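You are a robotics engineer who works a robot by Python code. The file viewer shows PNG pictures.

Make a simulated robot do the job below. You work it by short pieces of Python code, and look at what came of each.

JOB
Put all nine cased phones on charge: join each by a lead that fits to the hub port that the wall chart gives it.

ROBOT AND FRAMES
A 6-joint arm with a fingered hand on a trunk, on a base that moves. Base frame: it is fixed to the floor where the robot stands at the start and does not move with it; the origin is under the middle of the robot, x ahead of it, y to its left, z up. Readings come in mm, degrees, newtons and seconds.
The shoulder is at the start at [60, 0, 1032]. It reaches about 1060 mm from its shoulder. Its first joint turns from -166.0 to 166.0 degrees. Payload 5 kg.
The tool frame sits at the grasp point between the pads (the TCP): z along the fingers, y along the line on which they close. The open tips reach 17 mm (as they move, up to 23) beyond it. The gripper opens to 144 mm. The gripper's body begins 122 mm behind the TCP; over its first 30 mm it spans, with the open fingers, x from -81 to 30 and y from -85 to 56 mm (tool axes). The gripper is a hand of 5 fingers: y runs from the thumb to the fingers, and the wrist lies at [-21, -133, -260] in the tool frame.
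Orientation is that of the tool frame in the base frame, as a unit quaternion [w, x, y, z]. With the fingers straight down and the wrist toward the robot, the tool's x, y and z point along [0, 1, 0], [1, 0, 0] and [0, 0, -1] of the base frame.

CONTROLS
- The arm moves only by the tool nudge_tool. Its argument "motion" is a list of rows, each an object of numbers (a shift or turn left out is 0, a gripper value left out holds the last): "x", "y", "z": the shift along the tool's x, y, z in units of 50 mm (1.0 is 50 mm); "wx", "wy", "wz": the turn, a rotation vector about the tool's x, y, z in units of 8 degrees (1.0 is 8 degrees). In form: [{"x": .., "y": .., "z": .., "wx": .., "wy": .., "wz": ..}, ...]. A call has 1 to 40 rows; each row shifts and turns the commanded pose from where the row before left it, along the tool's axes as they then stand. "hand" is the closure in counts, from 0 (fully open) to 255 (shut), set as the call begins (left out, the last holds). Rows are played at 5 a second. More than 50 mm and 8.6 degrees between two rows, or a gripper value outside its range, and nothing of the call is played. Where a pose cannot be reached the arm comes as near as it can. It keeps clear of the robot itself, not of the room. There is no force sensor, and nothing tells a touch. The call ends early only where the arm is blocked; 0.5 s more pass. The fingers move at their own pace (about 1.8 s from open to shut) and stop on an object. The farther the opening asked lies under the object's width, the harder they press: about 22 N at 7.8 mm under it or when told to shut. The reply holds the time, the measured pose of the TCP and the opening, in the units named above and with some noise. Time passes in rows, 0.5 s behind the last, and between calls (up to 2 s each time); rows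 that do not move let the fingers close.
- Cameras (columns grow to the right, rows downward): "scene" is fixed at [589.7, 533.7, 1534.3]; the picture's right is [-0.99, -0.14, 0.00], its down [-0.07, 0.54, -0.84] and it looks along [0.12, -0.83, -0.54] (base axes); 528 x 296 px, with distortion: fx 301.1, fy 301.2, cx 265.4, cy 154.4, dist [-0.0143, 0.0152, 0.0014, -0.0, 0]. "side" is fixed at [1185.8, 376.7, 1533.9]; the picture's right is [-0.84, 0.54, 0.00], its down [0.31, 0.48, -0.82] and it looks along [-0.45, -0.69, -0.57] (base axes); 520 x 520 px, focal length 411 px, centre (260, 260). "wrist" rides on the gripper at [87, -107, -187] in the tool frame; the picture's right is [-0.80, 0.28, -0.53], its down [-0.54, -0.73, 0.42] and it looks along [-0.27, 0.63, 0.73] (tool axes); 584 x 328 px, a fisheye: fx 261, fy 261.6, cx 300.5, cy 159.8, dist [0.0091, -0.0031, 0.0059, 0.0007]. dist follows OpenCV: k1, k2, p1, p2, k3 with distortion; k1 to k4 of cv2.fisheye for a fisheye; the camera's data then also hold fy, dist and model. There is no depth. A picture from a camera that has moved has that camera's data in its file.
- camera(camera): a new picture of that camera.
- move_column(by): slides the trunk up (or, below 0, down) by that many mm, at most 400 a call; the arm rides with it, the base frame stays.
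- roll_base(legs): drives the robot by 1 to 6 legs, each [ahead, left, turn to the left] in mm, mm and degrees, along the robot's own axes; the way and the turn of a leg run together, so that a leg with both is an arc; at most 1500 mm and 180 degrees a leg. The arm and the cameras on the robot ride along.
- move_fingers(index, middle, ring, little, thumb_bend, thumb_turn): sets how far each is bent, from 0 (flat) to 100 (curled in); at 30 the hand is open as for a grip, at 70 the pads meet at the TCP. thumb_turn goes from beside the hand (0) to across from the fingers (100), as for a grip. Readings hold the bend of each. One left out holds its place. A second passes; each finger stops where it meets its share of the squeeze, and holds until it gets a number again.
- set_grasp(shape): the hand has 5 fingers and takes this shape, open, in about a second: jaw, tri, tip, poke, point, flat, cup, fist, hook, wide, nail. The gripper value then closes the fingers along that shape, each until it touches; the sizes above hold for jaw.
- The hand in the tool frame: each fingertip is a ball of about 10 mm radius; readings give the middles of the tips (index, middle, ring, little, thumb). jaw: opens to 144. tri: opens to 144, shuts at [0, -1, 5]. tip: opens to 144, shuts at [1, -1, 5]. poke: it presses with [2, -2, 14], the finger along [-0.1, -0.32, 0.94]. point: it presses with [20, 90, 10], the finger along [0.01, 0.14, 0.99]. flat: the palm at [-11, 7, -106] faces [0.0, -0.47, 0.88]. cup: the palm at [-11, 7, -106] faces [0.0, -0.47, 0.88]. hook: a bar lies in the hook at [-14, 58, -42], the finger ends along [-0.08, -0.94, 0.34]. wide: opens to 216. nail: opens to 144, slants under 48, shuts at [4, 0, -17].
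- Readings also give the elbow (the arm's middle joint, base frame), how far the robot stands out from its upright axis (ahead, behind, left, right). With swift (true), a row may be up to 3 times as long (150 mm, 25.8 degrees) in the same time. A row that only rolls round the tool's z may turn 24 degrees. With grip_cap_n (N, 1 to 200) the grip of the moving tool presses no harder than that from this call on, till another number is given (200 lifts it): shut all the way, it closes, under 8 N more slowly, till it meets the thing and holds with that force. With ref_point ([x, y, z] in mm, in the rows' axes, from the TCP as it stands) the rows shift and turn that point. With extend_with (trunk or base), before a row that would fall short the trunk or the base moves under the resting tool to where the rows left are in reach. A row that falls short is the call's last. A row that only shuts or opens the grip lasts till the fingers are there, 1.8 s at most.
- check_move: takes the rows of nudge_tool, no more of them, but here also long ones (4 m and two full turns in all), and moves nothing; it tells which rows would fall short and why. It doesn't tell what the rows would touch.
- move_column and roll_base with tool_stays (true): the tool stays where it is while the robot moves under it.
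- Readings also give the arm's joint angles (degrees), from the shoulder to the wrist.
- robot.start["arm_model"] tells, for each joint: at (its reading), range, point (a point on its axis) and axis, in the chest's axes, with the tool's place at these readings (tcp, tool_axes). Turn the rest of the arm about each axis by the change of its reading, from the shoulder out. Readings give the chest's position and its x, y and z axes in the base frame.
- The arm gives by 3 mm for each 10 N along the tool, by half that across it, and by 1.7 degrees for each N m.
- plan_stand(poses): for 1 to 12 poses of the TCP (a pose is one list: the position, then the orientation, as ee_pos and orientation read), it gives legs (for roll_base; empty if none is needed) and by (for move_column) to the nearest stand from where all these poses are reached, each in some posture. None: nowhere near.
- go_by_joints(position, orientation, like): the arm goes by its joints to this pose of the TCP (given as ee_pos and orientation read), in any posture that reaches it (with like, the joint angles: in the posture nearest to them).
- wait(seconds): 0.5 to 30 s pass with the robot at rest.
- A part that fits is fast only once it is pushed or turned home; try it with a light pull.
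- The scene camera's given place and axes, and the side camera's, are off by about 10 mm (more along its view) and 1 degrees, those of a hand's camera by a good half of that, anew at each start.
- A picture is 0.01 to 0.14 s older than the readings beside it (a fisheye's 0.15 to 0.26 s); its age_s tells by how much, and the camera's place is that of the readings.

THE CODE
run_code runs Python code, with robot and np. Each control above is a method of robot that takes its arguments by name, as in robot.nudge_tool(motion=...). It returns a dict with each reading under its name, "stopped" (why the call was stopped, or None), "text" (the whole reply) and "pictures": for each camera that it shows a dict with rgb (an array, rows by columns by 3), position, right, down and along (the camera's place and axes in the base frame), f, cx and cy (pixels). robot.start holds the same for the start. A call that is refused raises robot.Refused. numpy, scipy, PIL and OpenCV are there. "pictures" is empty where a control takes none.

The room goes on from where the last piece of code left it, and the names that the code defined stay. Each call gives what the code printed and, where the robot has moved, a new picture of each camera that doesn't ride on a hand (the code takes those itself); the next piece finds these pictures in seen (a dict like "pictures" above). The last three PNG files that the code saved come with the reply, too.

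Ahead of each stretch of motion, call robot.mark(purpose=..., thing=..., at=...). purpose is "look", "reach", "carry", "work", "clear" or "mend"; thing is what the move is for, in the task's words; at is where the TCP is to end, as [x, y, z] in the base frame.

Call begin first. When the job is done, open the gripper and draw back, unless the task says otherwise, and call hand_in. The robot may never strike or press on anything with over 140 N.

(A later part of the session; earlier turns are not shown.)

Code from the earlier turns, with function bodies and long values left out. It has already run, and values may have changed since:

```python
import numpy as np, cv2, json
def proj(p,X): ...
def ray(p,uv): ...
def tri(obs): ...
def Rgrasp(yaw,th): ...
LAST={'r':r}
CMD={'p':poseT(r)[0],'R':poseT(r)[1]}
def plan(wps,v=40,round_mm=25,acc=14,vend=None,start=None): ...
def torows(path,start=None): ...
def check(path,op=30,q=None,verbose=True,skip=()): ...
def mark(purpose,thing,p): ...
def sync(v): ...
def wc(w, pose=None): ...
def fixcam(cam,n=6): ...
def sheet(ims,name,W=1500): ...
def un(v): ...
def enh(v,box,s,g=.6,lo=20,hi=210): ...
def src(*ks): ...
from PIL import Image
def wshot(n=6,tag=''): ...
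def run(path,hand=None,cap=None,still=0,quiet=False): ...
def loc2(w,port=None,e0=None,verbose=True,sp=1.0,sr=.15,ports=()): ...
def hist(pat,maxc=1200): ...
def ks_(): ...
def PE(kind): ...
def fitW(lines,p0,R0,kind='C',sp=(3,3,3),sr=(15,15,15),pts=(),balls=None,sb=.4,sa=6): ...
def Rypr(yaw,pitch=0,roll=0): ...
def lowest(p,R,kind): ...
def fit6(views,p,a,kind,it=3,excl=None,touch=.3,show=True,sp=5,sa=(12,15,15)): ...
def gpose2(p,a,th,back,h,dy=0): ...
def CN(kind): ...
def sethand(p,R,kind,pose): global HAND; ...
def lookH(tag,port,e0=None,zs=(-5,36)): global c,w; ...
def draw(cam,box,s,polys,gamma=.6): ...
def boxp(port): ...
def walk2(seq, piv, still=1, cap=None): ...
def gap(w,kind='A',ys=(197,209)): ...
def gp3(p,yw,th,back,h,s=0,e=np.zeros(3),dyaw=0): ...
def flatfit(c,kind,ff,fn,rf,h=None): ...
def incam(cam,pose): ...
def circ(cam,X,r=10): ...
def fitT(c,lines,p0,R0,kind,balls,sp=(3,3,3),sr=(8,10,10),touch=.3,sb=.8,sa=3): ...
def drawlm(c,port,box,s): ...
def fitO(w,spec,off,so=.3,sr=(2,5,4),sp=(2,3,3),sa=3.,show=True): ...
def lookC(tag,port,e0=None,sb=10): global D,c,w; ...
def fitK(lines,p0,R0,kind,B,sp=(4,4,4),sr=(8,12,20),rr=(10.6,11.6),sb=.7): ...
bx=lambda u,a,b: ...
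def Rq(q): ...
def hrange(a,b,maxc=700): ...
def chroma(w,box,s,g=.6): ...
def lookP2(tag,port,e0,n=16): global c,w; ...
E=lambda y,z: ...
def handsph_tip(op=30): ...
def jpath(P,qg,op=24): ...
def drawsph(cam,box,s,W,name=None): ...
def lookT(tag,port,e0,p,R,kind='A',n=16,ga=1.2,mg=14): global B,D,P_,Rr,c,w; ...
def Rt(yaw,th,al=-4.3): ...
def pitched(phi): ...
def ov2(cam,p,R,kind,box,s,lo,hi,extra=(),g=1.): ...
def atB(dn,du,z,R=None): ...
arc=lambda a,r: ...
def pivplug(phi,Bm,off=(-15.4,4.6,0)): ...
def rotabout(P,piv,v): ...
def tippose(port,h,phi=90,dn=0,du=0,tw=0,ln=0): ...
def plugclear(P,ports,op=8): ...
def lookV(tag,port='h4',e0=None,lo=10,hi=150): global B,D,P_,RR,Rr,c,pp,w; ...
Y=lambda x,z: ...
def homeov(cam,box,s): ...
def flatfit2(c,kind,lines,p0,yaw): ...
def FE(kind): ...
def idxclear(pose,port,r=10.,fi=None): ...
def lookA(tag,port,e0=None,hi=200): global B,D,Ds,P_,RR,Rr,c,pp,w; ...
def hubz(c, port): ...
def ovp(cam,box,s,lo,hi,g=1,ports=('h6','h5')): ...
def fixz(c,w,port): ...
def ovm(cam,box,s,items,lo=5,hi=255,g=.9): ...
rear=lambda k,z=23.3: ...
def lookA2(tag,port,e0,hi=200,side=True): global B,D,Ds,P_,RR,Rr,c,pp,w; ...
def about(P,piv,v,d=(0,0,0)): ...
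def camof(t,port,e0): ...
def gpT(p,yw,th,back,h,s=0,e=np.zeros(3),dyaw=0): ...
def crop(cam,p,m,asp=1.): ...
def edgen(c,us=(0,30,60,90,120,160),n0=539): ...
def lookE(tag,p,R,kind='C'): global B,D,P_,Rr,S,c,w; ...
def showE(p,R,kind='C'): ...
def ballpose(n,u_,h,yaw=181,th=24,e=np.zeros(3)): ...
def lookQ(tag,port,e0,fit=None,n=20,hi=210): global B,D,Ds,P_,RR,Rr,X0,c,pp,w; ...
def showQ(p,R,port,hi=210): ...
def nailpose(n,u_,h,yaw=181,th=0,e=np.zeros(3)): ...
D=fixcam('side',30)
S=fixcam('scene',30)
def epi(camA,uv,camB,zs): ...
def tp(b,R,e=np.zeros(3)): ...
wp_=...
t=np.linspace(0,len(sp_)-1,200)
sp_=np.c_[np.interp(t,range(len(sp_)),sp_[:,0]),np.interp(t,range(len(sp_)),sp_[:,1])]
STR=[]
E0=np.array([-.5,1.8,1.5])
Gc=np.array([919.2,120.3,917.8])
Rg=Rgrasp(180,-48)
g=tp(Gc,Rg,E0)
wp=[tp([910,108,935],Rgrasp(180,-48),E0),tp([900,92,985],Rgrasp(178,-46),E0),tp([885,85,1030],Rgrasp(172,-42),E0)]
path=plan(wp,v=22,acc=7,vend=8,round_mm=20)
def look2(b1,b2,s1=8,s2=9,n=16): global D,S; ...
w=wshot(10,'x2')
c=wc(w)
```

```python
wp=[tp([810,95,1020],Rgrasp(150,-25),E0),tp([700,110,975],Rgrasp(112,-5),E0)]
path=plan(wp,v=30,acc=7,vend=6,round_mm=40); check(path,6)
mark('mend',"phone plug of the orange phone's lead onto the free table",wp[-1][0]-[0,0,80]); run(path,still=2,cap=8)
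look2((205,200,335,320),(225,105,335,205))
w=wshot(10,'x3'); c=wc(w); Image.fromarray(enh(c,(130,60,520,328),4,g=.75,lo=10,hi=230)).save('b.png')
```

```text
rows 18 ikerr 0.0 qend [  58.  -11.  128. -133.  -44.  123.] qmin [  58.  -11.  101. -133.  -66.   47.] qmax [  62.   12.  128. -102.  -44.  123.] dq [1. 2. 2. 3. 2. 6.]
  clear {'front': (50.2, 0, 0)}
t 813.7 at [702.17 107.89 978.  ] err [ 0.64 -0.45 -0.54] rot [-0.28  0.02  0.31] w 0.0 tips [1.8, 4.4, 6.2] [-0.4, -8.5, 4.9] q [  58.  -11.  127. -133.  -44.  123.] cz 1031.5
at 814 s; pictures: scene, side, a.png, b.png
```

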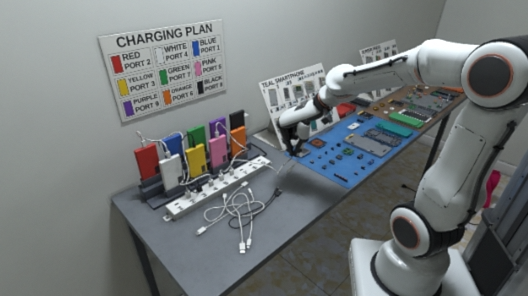

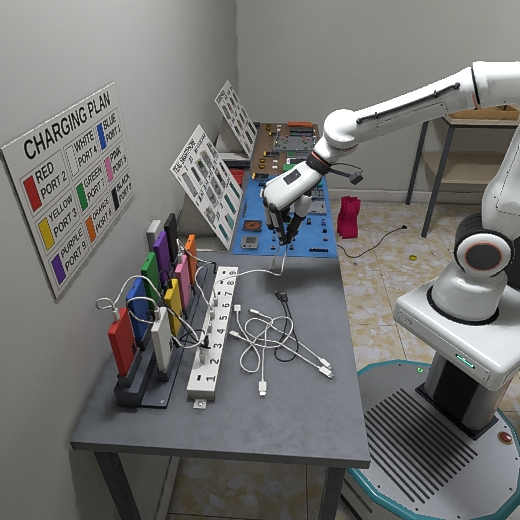

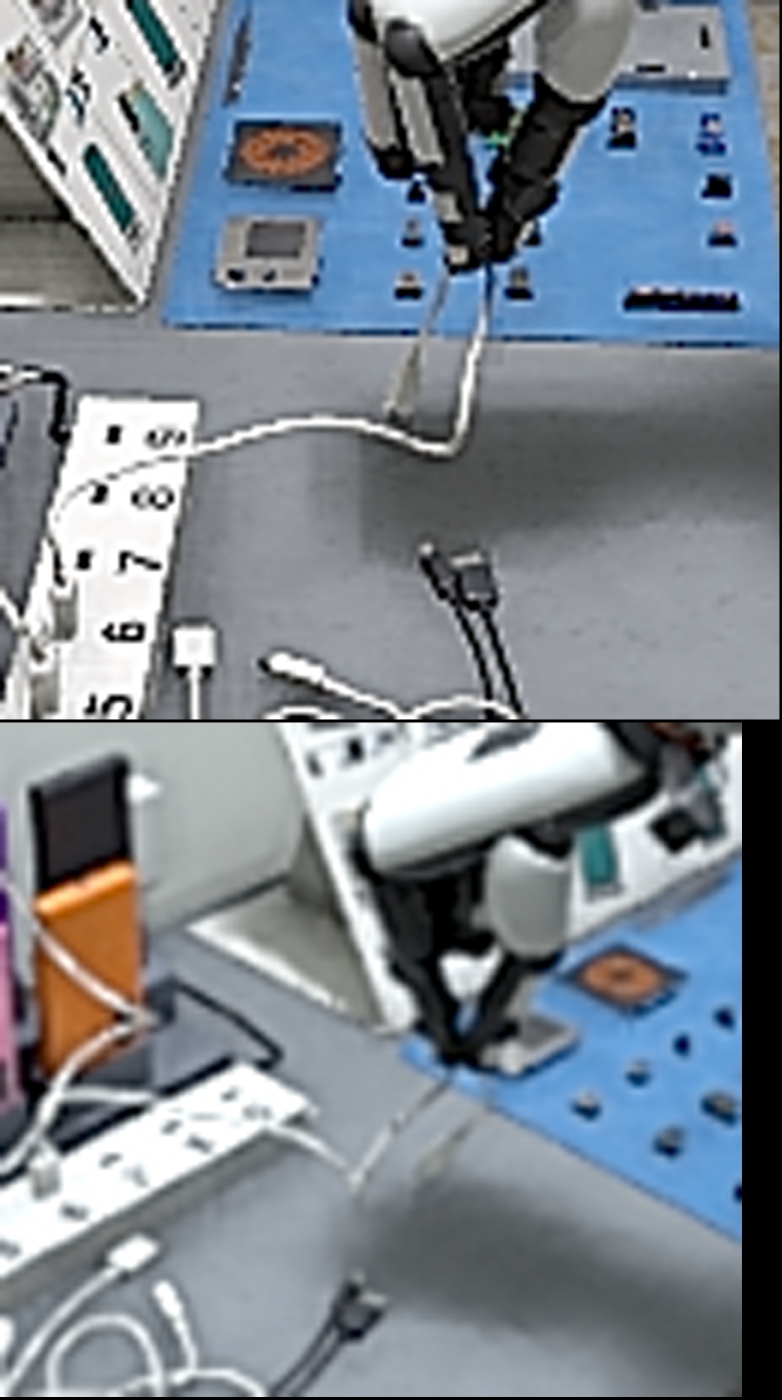

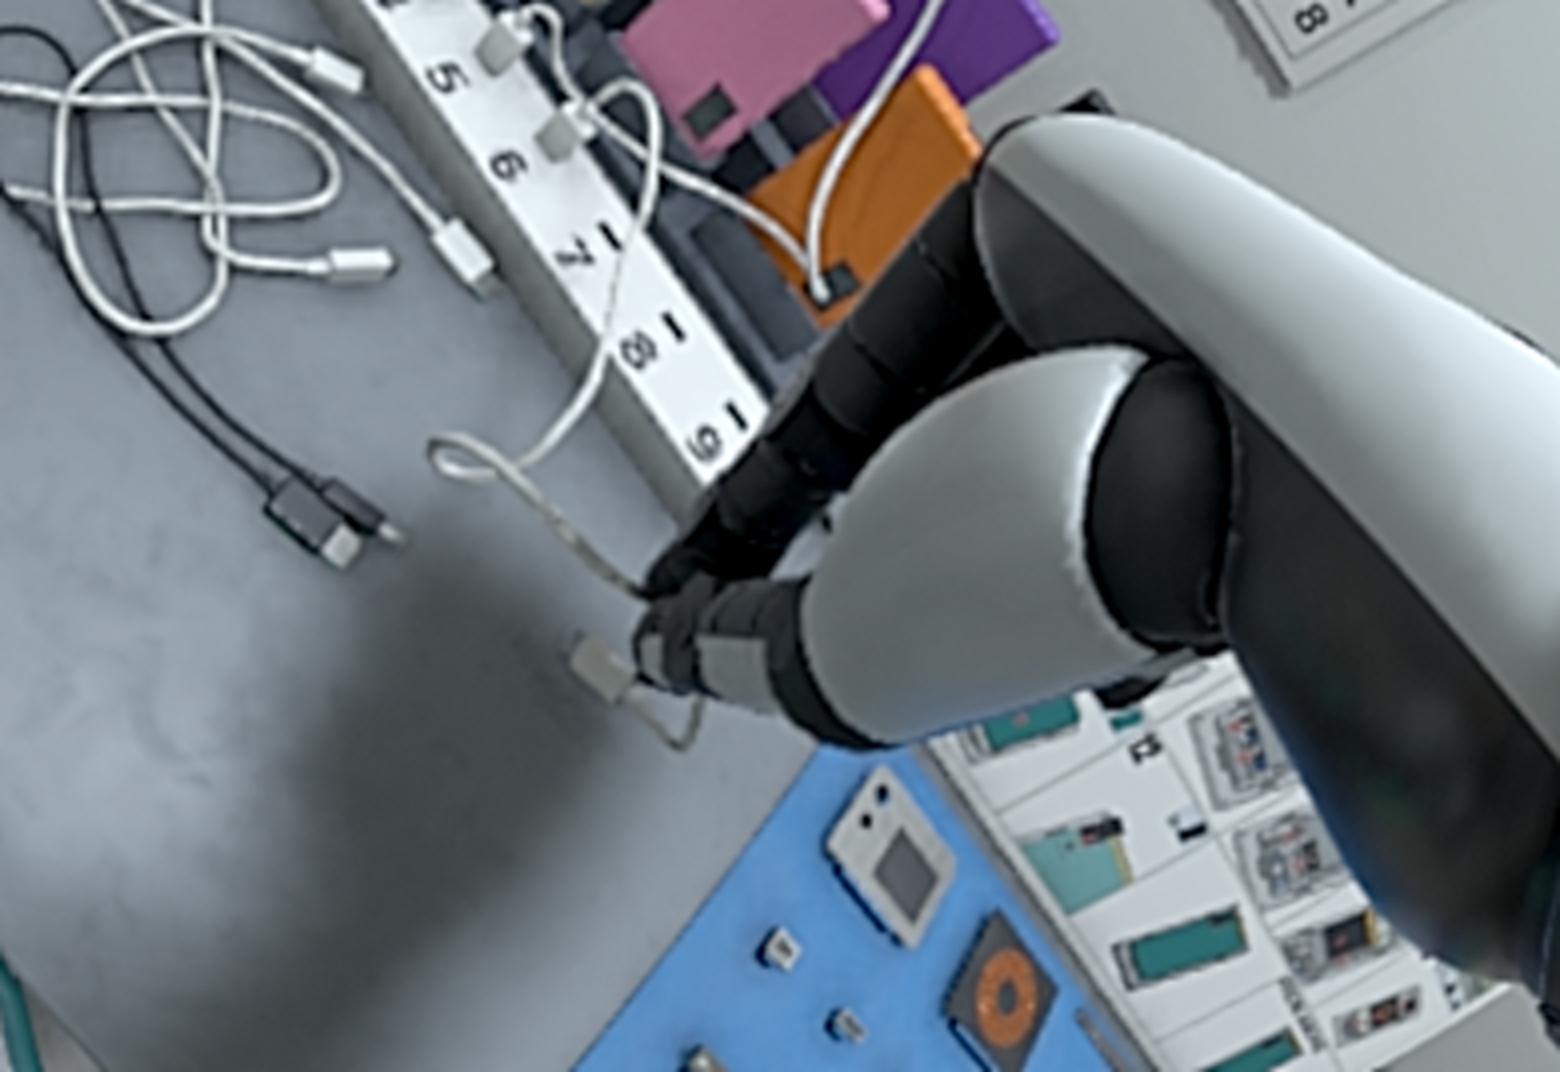

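```python
D=fixcam('side',16); S=fixcam('scene',16)
pc_=np.array([715,110,900.])
print(crop(D,pc_,70,1.3),crop(S,pc_,60,1.3))
sheet([enh(D,crop(D,pc_,70,1.1),6,g=.75,lo=10,hi=230),enh(S,crop(S,pc_,60,1.3),6,g=.75,lo=10,hi=215)],'a.png',1960)
w=wshot(8,'hang0'); Image.fromarray(enh(w,(0,0,584,328),3,g=.8,lo=10,hi=230)).save('b.png')
```

```text
(187, 194, 369, 334) (210, 109, 366, 229)
at 814 s; pictures: a.png, b.png
```

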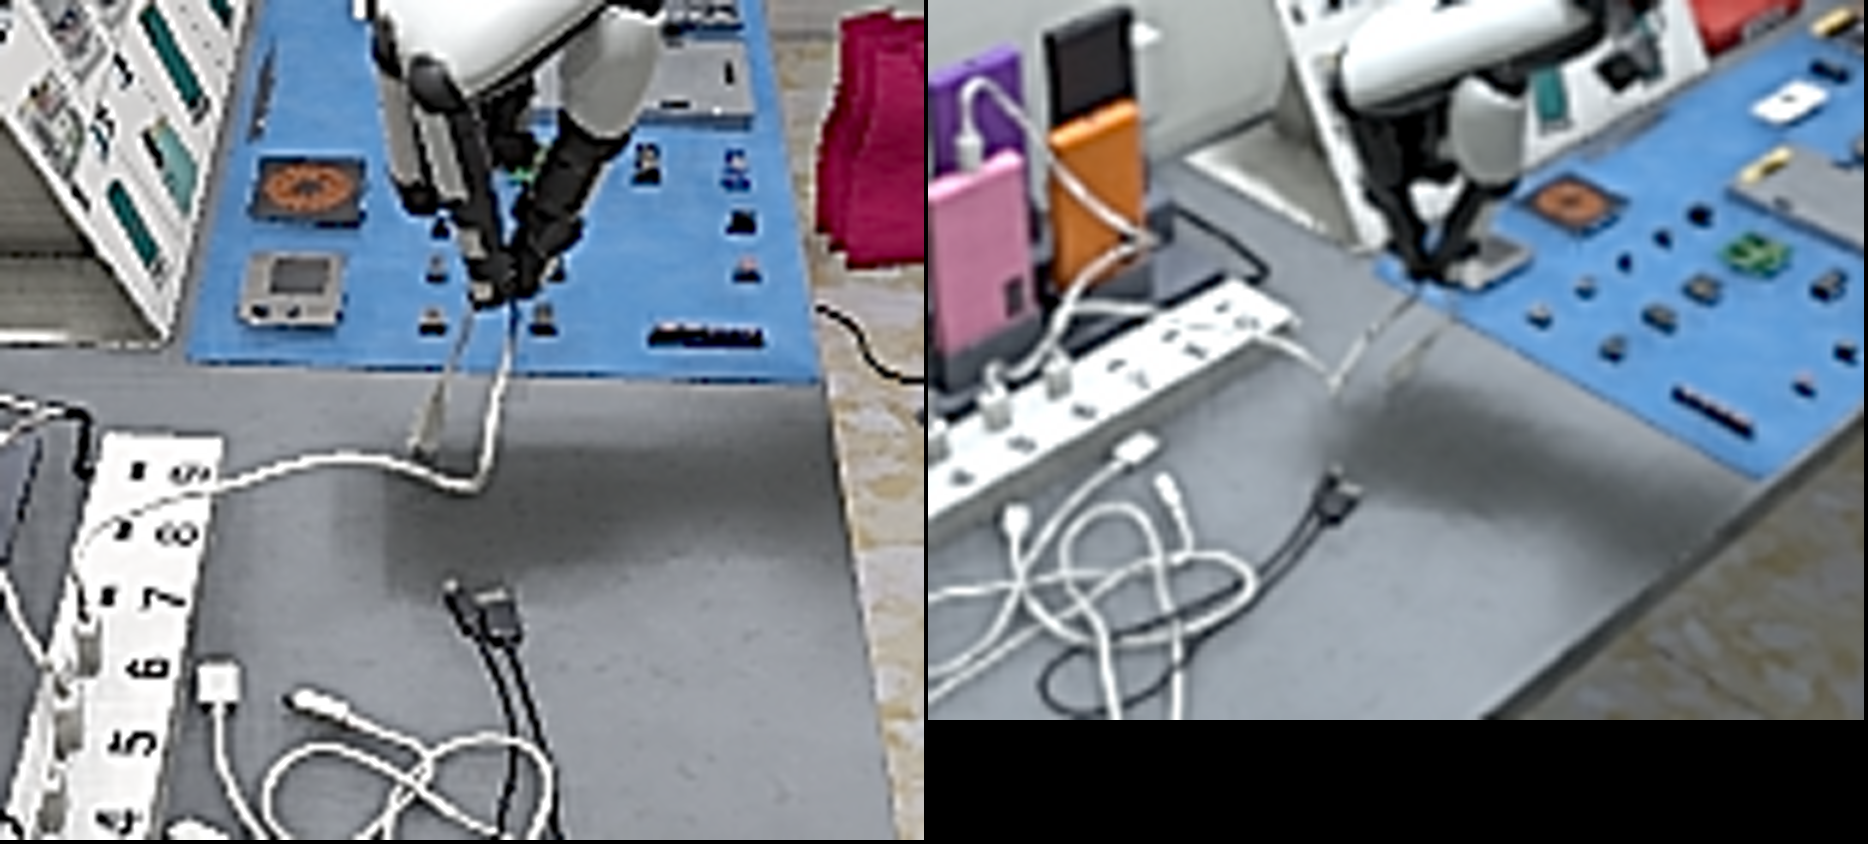

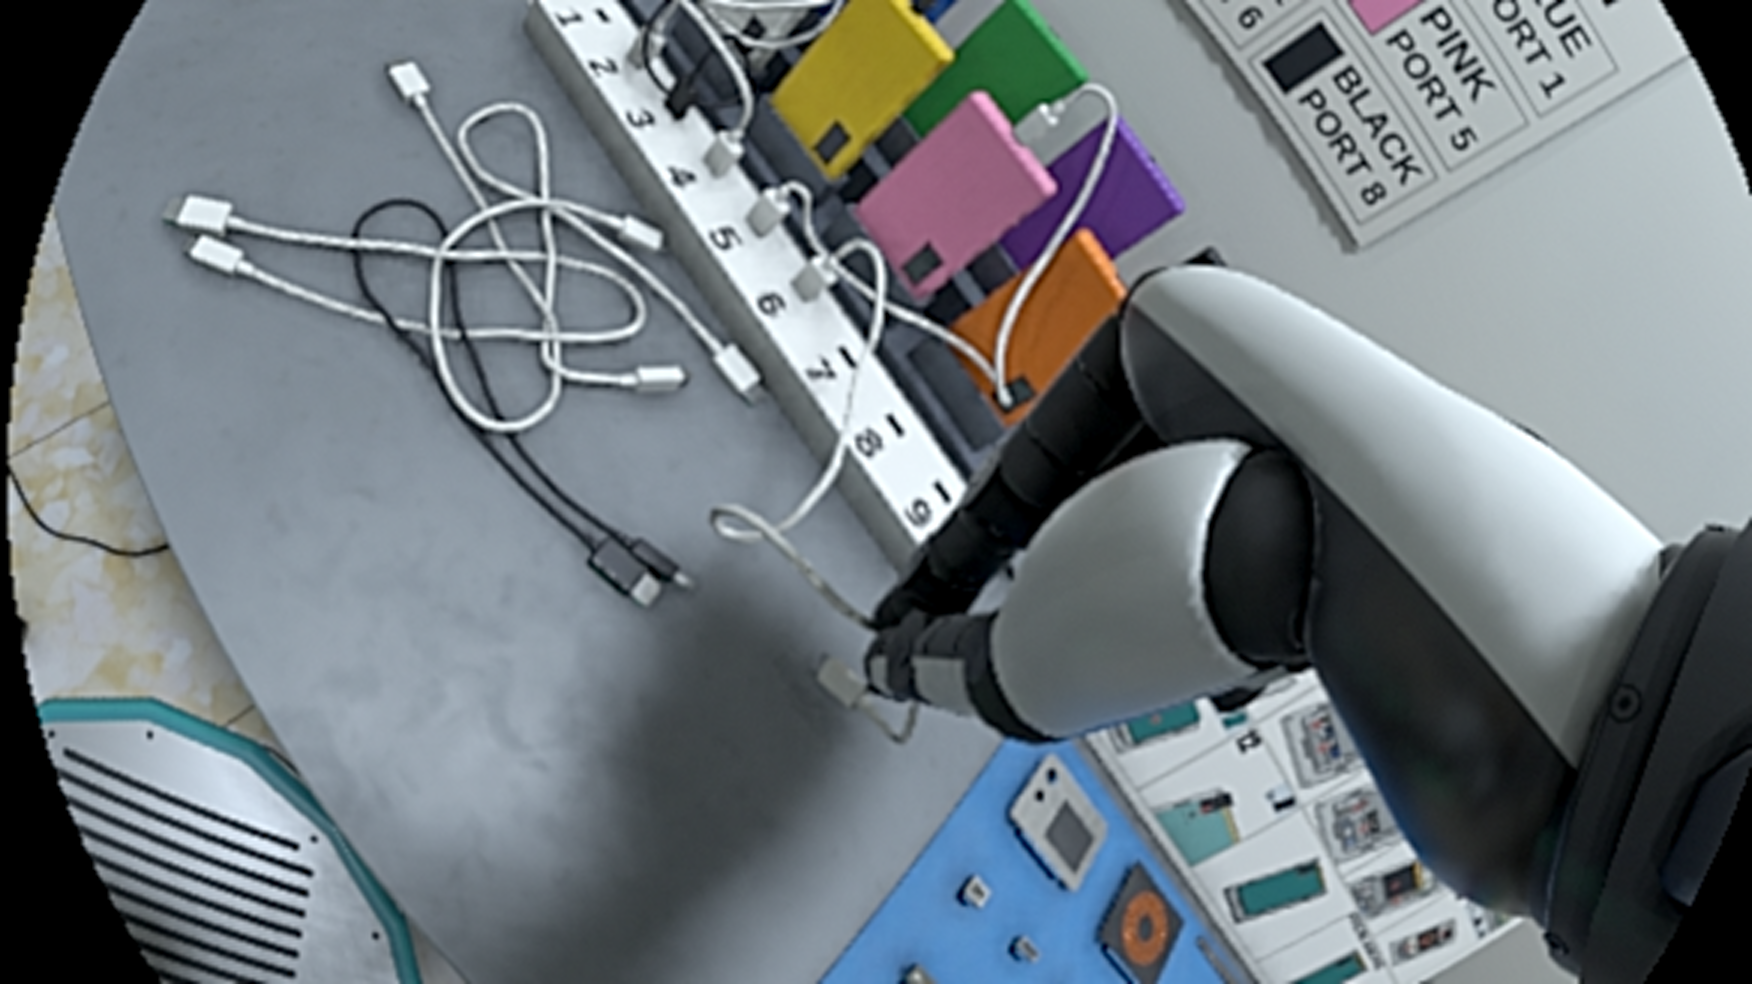

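```python
c=wc(w)
for nm,a,b,d in [('tip',(270.7,269.8),(287.8,172),(273,220)),('rear',(273.5,261.5),(292,166.5),(287,233)),('bend',(201+480/6,194+488/6),(210+(1337-928)/6,109+385/6),(715/3,515/3))]:
    X,res=tri([(D,a),(S,b),(c,d)]); print(nm,X.round(0),np.round(res,1).tolist())
P=[tp([650,170,965],Rgrasp(112,-5),E0),tp([610,215,940],Rgrasp(112,-5),E0)]
path=plan(P,v=22,acc=6); check(path,op=0)
print(CMD['p'],LAST['r']['fingertips'],LAST['r']['gripper_width'])
```

```text
tip [734.  95. 872.] [[0.3, -0.4], [-0.9, 0.0], [-0.1, 1.8]]
rear [729.  75. 888.] [[-0.3, -0.9], [-0.3, 0.4], [-0.7, 0.6]]
bend [708. 173. 917.] [[-0.4, -1.8], [-0.5, 1.1], [-0.6, 0.5]]
rows 10 ikerr 0.0 qend [  43.  -29.  147. -145.  -34.  141.] qmin [  43.  -29.  128. -145.  -44.  123.] qmax [  58.  -12.  147. -133.  -34.  141.] dq [2. 3. 3. 2. 2. 3.]
  clear {}
[701.53 108.33 978.54] [[1.8, 4.4, 6.2], [-12.2, -3.7, -83.6], [-34.4, -6.2, -92.8], [-52.2, -8.2, -99.8], [-0.4, -8.5, 4.9]] 0.0
at 814 s; pictures: none, as the robot has not moved
```

```python
P=[tp([650,140,972],Rgrasp(114,-10),E0),tp([607,168,950],Rgrasp(116,-14),E0)]
path=plan(P,v=22,acc=6); check(path,op=0)
mark('carry','phone plug of the orange phone\'s lead',P[-1][0]); run(path,still=2)
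w=wshot(8,'hang1'); c=wc(w); D=fixcam('side',16); S=fixcam('scene',16)
pc_=np.array([650,160,880.])
def look3(pc_,m=60,mw=90):
    b=[crop(D,pc_,m,1.1),crop(S,pc_,int(m*.75),1.3),crop(c,pc_,mw,1.5)]
    b=[(max(0,x[0]),max(0,x[1]),x[2],x[3]) for x in b]; global BX; BX=b
    ims=[enh(D,b[0],5,g=.75,lo=10,hi=230),enh(S,b[1],7,g=.75,lo=10,hi=215),enh(c,b[2],4,g=.8,lo=10,hi=230)]
    print(b,[i.shape for i in ims]); sheet(ims,'a.png',1960)
look3(pc_)
```

```text
rows 8 ikerr 13.6 qend [  48.  -33.  147. -147.  -34.  130.] qmin [  48.  -33.  128. -147.  -44.  123.] qmax [  58.  -12.  147. -133.  -34.  130.] dq [2. 4. 4. 3. 2. 1.]
  clear {}
Traceback (most recent call last):
  File "code595", line 3, in <module>
    mark('carry','phone plug of the orange phone\'s lead',P[-1][0]); run(path,still=2)
                                                                     ~~~^^^^^^^^^^^^^^
  File "code200", line 6, in run
    assert e<1.0,('ik error',e)
           ^^^^^
AssertionError: ('ik error', np.float64(13.560778930724515))
at 814 s; pictures: none, as the robot has not moved
```

```python
def look3(pc_,m=60,mw=90,tag='x',n=12):
    global w,c,D,S,BX
    w=wshot(8,tag); c=wc(w); D=fixcam('side',n); S=fixcam('scene',n)
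    b=[crop(D,pc_,m,1.1),crop(S,pc_,int(m*.75),1.3),crop(c,pc_,mw,1.5)]
    b=[(max(0,x[0]),max(0,x[1]),x[2],x[3]) for x in b]; BX=b; sc=[int(330/m),int(330/(m*.75)),int(400/mw)]
    ims=[enh(D,b[0],sc[0],g=.75,lo=10,hi=230),enh(S,b[1],sc[1],g=.75,lo=10,hi=215),enh(c,b[2],sc[2],g=.8,lo=10,hi=230)]
    print(b,sc,[i.shape[:2] for i in ims]); sheet(ims,'a.png',1960)
for tgt,yw,th in [([610,180,950],122,-5),([615,185,950],118,-5),([620,190,950],114,-5),([630,190,950],114,-5)]:
    P=[tp([660,140,972],Rgrasp(114,-5),E0),tp(tgt,Rgrasp(yw,th),E0)]
    path=plan(P,v=22,acc=6); e_,_,qs=check(path,op=0)
    if e_<.5: break
mark('carry','phone plug of the orange phone\'s lead',P[-1][0]); run(path,still=2)
look3(np.array([650,170,880.]))
```

```text
rows 9 ikerr 0.0 qend [  55.  -26.  143. -128.  -47.  116.] qmin [  55.  -26.  128. -133.  -47.  116.] qmax [  58.  -12.  143. -128.  -44.  123.] dq [1. 3. 3. 1. 1. 2.]
  clear {}
t 816.8 at [618.65 173.96 955.6 ] err [ 7.16 -4.55  2.06] rot [ 0.16 -0.15 -1.37] w 0.0 tips [1.8, 4.4, 6.2] [-0.4, -8.5, 4.9] q [  55.  -25.  142. -129.  -47.  117.] cz 1031.5
t: 816.8
ee_pos: [597.3, -237.1, 955.6]
orientation: [0.03, 0.747, 0.664, -0.031]
gripper_width: 0.0
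shape: tip
bend: [68.0, 100.0, 100.0, 100.0, 70.0, 100.0]
fingertips: [[1.8, 4.4, 6.2], [-12.2, -3.7, -83.6], [-34.4, -6.2, -92.8], [-52.2, -8.2, -99.8], [-0.4, -8.5, 4.9]]
joint angles: [54.7, -24.9, 0.0, 142.0, -128.9, -46.6, 117.0]
elbow: [243.5, 91.4, 1369.0]
out of reach, approached as far as the arm can: row 8 (row 8: the arm would meet the robot's body; short by 4.0 mm and 0.0 degrees)
joints allow a turn about the tool's z of: [0.0, -190.0]
trunk travel left (down, up): [-441.0, 149.0]
robot x, y, heading: [250.0, -2.5, -0.2]
stands out: [410.0, 319.0, 319.0, 319.0]
chest position: [249.3, 0.7, 1031.5]
chest axes: [[1.0, -0.0029, 0.0], [0.0029, 1.0, 0.0], [0.0, 0.0, 1.0]]
[(236, 225, 368, 345), (232, 145, 349, 235), (148, 125, 418, 305)] [5, 7, 4] [(600, 660), (630, 819), (720, 1080)]
at 817 s; pictures: scene, side, a.png
```

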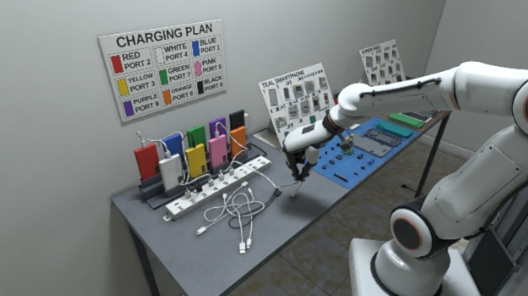

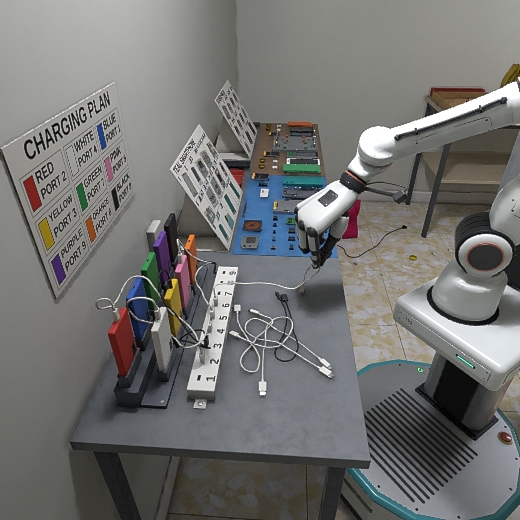

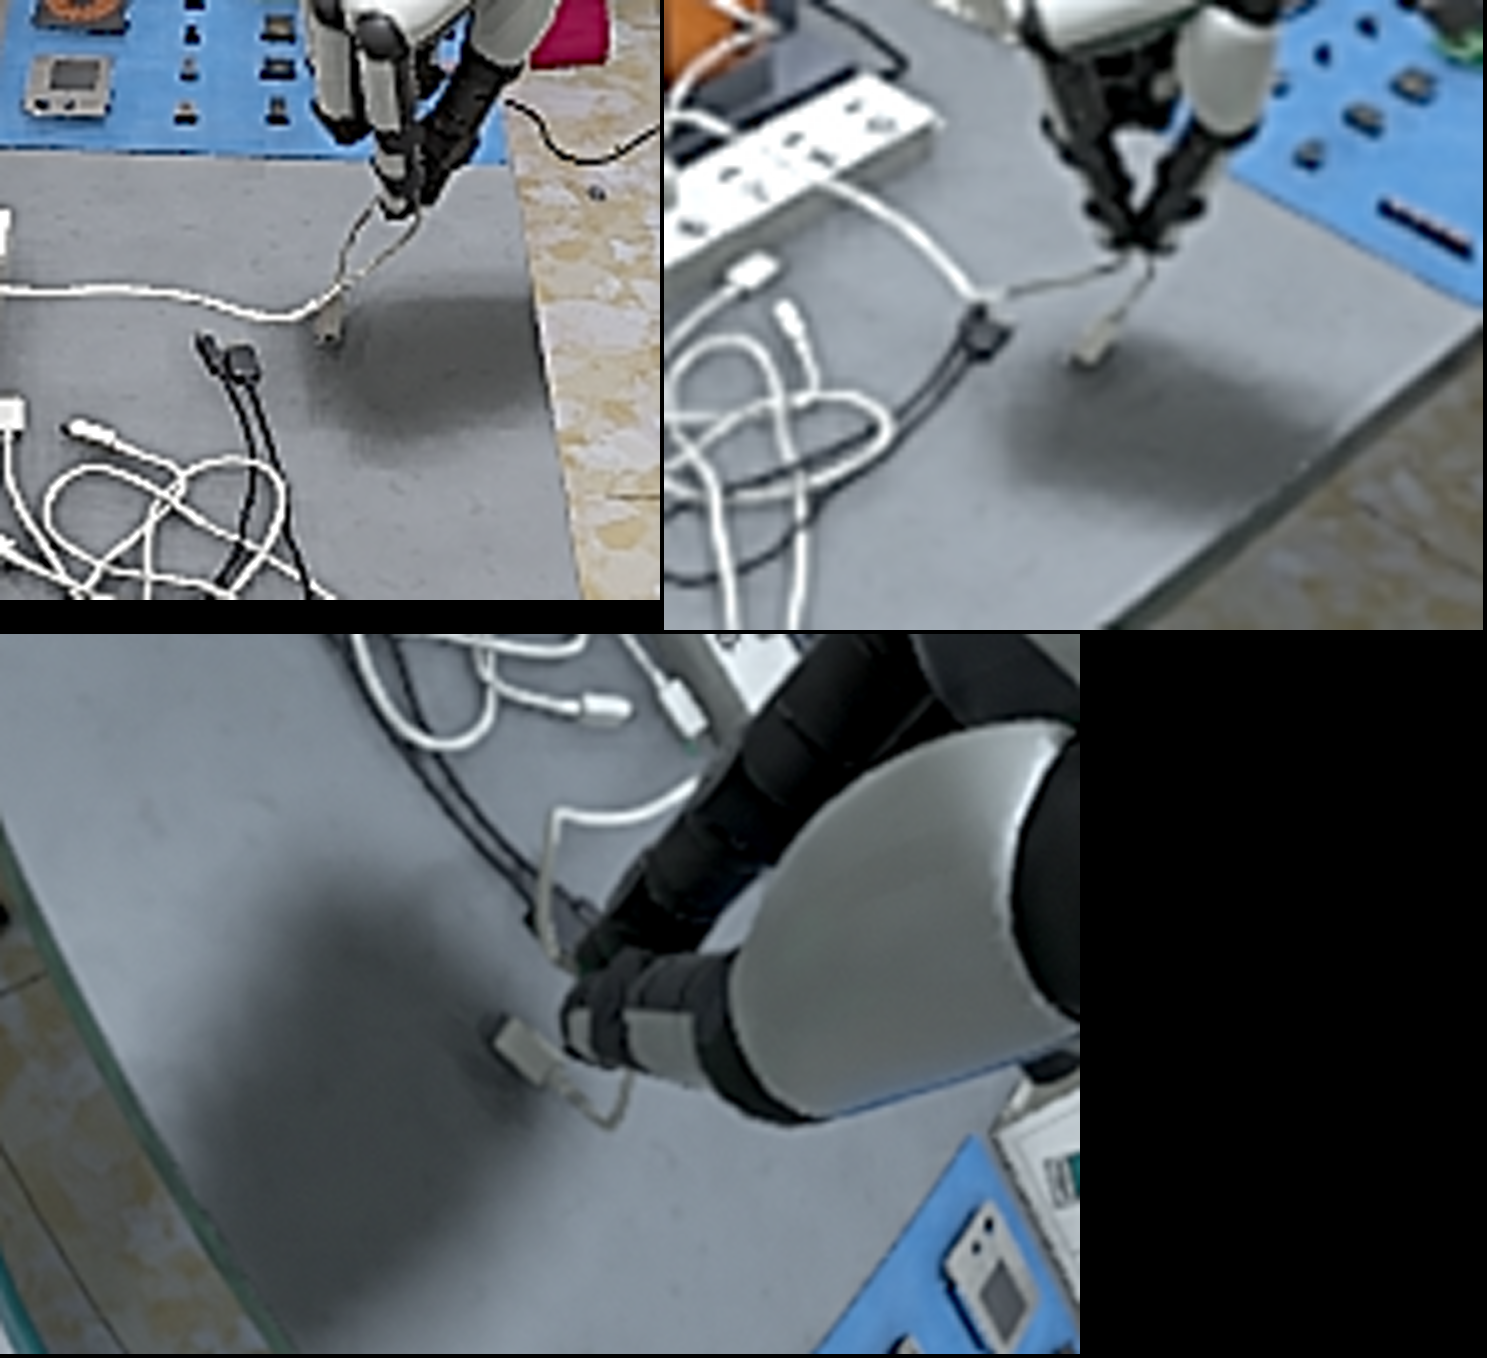

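```python
hist(r'def (re)?sync',maxc=1200)
for nm,a,b,d in [('tip',(301.6,293.4),(291.7,196.7),(270.5,222)),('rear',(236+335/5,225+297/5),(232+(1110-664)/7,145+330/7),(148+545/4,125+(1075-634)/4))]:
    X,res=tri([(D,a),(S,b),(c,d)]); print(nm,X.round(0),np.round(res,1).tolist())
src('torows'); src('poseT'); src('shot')
```

```text
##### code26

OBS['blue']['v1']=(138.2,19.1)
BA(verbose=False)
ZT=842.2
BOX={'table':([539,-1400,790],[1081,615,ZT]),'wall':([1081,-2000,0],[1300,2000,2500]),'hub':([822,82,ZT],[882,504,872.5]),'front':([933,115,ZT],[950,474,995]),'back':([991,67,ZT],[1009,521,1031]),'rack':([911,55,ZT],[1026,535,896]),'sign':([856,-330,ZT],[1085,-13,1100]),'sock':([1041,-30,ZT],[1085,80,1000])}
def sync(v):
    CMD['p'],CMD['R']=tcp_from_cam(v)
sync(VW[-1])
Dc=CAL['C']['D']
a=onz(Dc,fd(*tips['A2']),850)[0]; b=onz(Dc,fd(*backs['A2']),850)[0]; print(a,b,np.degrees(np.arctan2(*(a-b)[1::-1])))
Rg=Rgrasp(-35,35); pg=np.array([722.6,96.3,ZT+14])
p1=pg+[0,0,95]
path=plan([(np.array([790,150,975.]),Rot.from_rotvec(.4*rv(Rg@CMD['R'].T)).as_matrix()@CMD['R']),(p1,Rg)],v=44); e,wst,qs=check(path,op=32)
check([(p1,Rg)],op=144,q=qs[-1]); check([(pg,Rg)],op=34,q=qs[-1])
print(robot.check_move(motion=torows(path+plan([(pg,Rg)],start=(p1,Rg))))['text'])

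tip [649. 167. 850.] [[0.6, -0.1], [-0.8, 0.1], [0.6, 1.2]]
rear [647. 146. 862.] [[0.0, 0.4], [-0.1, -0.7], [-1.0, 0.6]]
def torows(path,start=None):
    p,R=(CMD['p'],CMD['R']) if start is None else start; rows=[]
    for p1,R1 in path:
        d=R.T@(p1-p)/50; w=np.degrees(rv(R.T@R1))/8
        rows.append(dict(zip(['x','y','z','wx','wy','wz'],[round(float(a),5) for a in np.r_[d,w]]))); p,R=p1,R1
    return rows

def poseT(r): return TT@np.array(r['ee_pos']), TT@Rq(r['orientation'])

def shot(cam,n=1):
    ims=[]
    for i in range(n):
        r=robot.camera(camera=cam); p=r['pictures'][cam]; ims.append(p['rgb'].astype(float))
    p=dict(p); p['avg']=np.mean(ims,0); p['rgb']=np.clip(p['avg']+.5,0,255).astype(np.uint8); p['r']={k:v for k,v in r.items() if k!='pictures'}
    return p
at 817 s; pictures: none, as the robot has not moved
```

```python
sync(w); print(CMD['p'])
P=[tp([622,172,935],Rgrasp(121,-5),E0),tp([670,150,905],Rgrasp(123,-3),E0),tp([715,135,885],Rgrasp(126,0),E0)]
path=plan(P,v=16,acc=6,round_mm=12); check(path,op=0)
print(robot.check_move(motion=torows(path))['text'][:300])
mark('carry','phone plug of the orange phone\'s lead',P[-1][0]); run(path,still=2)
look3(np.array([680,150,860.]))
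```

```text
[618.36 174.75 956.71]
rows 10 ikerr 0.0 qend [  59.    4.  126. -116.  -47.   97.] qmin [  55.  -24.  126. -128.  -47.   97.] qmax [  59.    4.  142. -116.  -43.  115.] dq [1. 4. 3. 2. 2. 4.]
  clear {'table': (30.3, 11, 9), 'hub': (69.9, 21, 9)}
every row is in reach
fingertips at the last pose, as now bent (base frame): [[655.0, -328.0, 882.0], [647.0, -342.0, 972.0], [644.0, -365.0, 981.0], [641.0, -382.0, 988.0], [641.0, -331.0, 883.0]]
t 819.5 at [717.31 131.89 888.9 ] err [ 0.59 -1.33  0.4 ] rot [-0.32  0.16  0.38] w 0.0 tips [1.8, 4.4, 6.2] [-0.4, -8.5, 4.9] q [  59.    4.  126. -117.  -47.   97.] cz 1031.5
[(224, 225, 356, 345), (229, 143, 346, 233), (115, 126, 385, 306)] [5, 7, 4] [(600, 660), (630, 819), (720, 1080)]
at 820 s; pictures: scene, side, a.png
```

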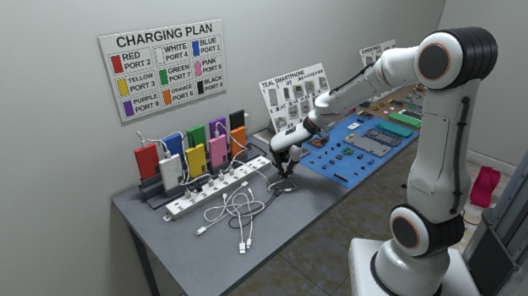

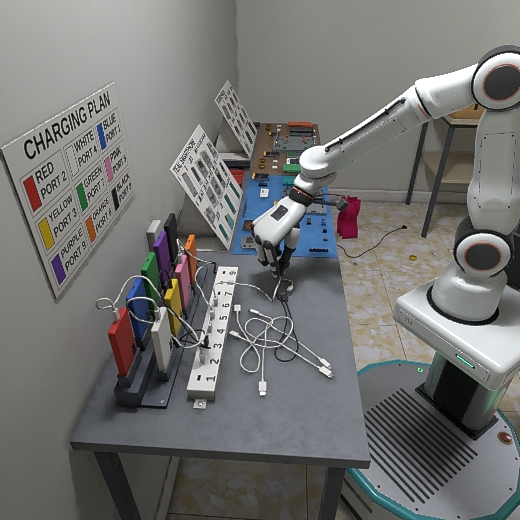

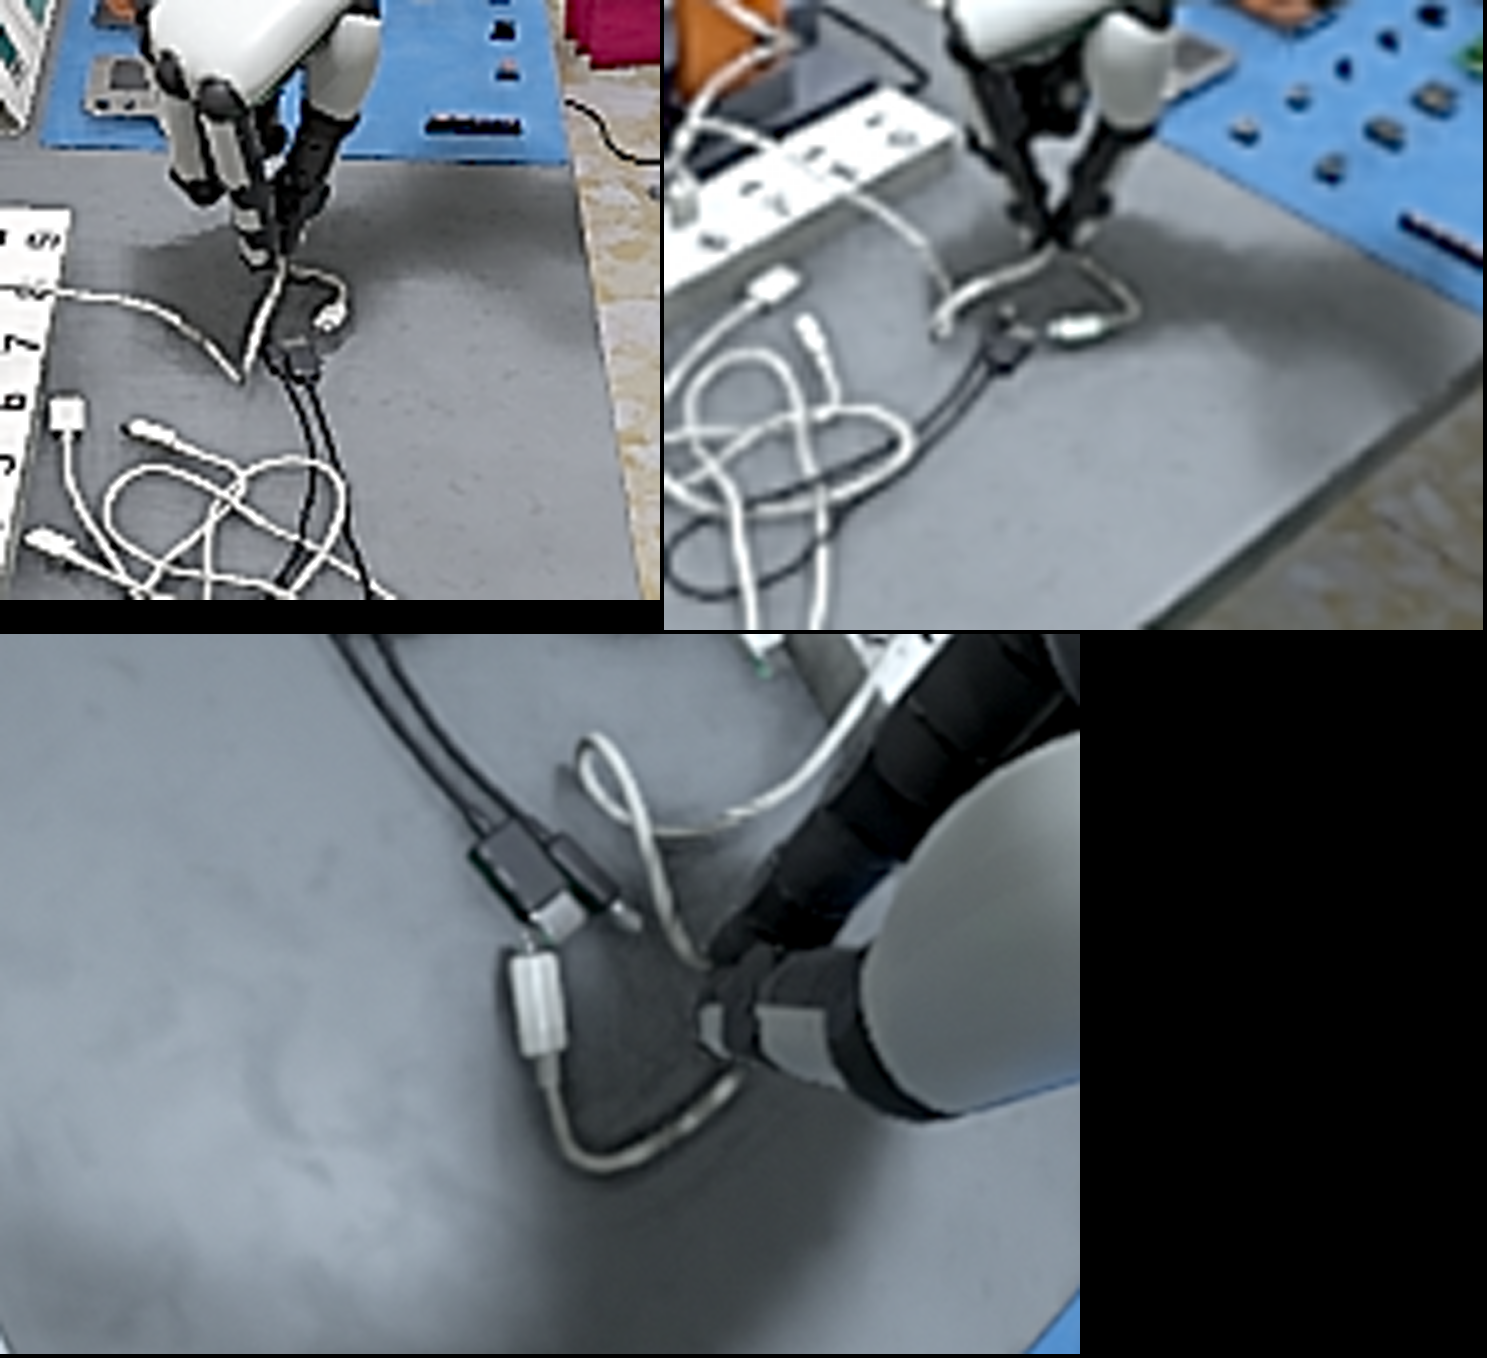

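```python
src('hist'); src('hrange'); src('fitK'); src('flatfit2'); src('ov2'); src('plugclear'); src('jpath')
hist(r'pitched\(',maxc=700)
```

```text
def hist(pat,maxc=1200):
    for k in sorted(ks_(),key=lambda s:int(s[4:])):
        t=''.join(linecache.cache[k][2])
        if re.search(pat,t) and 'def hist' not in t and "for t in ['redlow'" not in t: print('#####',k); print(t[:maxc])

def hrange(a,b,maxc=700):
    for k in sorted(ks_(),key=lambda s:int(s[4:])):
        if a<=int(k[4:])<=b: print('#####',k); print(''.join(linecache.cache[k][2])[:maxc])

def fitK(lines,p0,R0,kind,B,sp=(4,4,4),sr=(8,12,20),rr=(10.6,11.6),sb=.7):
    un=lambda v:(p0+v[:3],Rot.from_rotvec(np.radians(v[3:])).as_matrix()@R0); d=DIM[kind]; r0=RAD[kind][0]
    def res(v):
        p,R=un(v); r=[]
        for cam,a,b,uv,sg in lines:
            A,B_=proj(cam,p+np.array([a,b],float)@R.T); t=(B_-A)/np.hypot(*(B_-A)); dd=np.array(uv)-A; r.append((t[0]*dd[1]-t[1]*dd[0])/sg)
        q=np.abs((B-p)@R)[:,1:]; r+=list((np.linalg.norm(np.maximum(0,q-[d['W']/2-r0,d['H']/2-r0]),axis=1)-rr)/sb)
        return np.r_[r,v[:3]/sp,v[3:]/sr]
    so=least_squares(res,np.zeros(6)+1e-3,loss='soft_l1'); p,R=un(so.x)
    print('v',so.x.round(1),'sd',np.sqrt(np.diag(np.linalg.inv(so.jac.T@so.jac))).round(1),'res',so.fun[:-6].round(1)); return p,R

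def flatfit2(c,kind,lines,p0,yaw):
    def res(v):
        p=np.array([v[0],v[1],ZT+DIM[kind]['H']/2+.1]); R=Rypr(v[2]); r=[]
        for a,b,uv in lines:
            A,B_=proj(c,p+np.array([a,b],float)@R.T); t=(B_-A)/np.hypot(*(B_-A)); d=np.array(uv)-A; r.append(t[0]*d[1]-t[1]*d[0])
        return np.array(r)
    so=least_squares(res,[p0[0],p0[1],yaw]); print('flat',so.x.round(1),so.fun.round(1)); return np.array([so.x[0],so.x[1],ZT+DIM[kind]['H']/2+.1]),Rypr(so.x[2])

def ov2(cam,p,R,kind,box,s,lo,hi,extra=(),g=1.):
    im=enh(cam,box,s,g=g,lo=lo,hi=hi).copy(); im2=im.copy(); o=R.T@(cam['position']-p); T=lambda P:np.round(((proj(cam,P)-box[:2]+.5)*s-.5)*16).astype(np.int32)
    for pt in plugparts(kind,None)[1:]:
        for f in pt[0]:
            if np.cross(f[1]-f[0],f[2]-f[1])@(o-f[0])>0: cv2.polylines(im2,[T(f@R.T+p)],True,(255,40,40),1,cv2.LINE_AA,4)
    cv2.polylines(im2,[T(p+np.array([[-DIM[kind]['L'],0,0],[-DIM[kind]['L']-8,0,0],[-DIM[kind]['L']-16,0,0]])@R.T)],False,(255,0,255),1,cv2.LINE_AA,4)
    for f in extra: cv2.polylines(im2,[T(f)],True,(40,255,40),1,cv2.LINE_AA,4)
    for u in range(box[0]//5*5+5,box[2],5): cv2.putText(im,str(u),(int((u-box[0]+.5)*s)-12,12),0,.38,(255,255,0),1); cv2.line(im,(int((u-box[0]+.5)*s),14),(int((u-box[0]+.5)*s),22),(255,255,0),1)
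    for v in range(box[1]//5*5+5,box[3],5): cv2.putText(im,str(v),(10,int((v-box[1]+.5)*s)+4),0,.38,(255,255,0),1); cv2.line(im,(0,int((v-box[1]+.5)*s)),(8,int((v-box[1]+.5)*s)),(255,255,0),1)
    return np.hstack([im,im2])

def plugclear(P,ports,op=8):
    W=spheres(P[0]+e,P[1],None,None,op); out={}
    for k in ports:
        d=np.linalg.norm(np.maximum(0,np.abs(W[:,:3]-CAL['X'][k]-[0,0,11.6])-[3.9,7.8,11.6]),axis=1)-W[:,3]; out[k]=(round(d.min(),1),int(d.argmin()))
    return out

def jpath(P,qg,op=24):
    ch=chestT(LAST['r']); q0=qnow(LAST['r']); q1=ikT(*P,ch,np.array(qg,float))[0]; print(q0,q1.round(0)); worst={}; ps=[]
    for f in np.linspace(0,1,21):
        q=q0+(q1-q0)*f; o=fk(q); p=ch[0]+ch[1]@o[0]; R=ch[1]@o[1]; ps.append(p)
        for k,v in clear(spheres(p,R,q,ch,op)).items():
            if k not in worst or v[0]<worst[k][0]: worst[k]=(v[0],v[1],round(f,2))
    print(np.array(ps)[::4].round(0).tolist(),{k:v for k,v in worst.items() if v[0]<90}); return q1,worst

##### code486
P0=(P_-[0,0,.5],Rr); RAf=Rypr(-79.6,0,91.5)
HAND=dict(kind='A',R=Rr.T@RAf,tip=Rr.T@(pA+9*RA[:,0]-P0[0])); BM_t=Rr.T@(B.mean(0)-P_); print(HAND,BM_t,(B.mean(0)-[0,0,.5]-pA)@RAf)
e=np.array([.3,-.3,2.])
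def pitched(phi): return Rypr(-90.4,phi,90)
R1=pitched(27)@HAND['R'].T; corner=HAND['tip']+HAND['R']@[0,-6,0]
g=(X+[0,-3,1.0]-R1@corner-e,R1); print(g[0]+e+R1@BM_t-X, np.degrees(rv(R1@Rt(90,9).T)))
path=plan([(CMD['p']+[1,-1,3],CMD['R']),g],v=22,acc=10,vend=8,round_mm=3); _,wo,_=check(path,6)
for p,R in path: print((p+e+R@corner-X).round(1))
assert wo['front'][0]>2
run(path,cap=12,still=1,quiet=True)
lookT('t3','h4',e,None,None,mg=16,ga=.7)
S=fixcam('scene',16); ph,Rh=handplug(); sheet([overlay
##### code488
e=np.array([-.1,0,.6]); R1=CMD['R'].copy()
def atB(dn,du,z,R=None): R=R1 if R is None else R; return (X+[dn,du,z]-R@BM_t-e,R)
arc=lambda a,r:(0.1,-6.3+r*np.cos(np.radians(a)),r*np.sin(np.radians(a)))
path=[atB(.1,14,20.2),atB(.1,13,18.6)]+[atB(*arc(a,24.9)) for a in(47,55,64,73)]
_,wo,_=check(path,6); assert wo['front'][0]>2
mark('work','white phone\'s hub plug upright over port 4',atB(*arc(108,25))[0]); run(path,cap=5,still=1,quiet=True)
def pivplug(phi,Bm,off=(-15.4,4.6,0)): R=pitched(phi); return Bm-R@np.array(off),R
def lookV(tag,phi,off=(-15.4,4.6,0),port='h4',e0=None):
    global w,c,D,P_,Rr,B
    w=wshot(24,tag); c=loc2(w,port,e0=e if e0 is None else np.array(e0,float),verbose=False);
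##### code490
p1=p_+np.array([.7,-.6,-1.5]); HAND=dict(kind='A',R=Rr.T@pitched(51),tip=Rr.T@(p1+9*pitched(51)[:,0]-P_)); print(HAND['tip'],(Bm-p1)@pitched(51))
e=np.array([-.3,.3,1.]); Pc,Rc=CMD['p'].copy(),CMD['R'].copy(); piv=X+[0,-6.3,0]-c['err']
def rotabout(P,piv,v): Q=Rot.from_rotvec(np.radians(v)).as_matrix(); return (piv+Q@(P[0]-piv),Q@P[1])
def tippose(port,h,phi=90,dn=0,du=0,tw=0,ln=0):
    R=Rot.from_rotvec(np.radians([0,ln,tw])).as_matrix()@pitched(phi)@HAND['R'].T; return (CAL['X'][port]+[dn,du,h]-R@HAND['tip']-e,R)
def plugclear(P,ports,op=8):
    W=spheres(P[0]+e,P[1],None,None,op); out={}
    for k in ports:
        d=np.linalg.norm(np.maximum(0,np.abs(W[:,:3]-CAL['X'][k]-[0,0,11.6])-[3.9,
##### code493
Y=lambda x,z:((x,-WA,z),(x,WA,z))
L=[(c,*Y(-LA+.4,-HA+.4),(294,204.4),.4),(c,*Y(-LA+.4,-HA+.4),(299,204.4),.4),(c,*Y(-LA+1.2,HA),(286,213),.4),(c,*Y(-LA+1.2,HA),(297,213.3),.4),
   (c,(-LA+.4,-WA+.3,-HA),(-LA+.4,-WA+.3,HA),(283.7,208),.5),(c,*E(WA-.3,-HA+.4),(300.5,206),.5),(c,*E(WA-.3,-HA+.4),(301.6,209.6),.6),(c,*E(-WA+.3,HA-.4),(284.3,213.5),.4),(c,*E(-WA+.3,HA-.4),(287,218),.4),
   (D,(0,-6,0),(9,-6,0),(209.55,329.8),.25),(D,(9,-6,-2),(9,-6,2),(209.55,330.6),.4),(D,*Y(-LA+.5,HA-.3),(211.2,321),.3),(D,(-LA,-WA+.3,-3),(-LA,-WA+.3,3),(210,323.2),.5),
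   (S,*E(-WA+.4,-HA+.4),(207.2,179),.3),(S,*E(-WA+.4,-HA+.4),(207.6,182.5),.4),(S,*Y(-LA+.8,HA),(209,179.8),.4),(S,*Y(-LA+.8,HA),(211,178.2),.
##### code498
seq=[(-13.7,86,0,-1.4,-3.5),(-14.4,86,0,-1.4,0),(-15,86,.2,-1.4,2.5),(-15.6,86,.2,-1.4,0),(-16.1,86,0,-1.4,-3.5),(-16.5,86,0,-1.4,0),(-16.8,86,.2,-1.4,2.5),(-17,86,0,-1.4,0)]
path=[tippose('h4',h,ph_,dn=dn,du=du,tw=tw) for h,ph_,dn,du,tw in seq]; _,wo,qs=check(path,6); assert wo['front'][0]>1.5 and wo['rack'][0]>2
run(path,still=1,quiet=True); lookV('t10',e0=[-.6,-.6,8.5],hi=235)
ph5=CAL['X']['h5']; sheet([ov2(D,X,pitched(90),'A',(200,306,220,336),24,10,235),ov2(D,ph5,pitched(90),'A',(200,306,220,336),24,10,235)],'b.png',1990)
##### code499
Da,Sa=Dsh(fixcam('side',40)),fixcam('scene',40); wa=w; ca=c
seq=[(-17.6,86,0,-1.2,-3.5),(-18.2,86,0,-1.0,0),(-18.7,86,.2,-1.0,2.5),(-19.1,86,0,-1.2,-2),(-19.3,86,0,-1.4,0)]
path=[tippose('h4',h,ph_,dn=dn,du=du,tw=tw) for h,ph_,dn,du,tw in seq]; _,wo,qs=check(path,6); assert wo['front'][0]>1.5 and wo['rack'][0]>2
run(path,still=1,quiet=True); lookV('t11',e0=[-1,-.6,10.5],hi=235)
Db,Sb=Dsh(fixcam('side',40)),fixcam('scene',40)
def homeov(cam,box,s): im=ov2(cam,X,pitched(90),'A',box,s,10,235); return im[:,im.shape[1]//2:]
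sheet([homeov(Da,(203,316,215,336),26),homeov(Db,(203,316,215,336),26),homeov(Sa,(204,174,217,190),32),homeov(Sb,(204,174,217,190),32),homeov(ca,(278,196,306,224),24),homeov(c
at 820 s; pictures: none, as the robot has not moved
```

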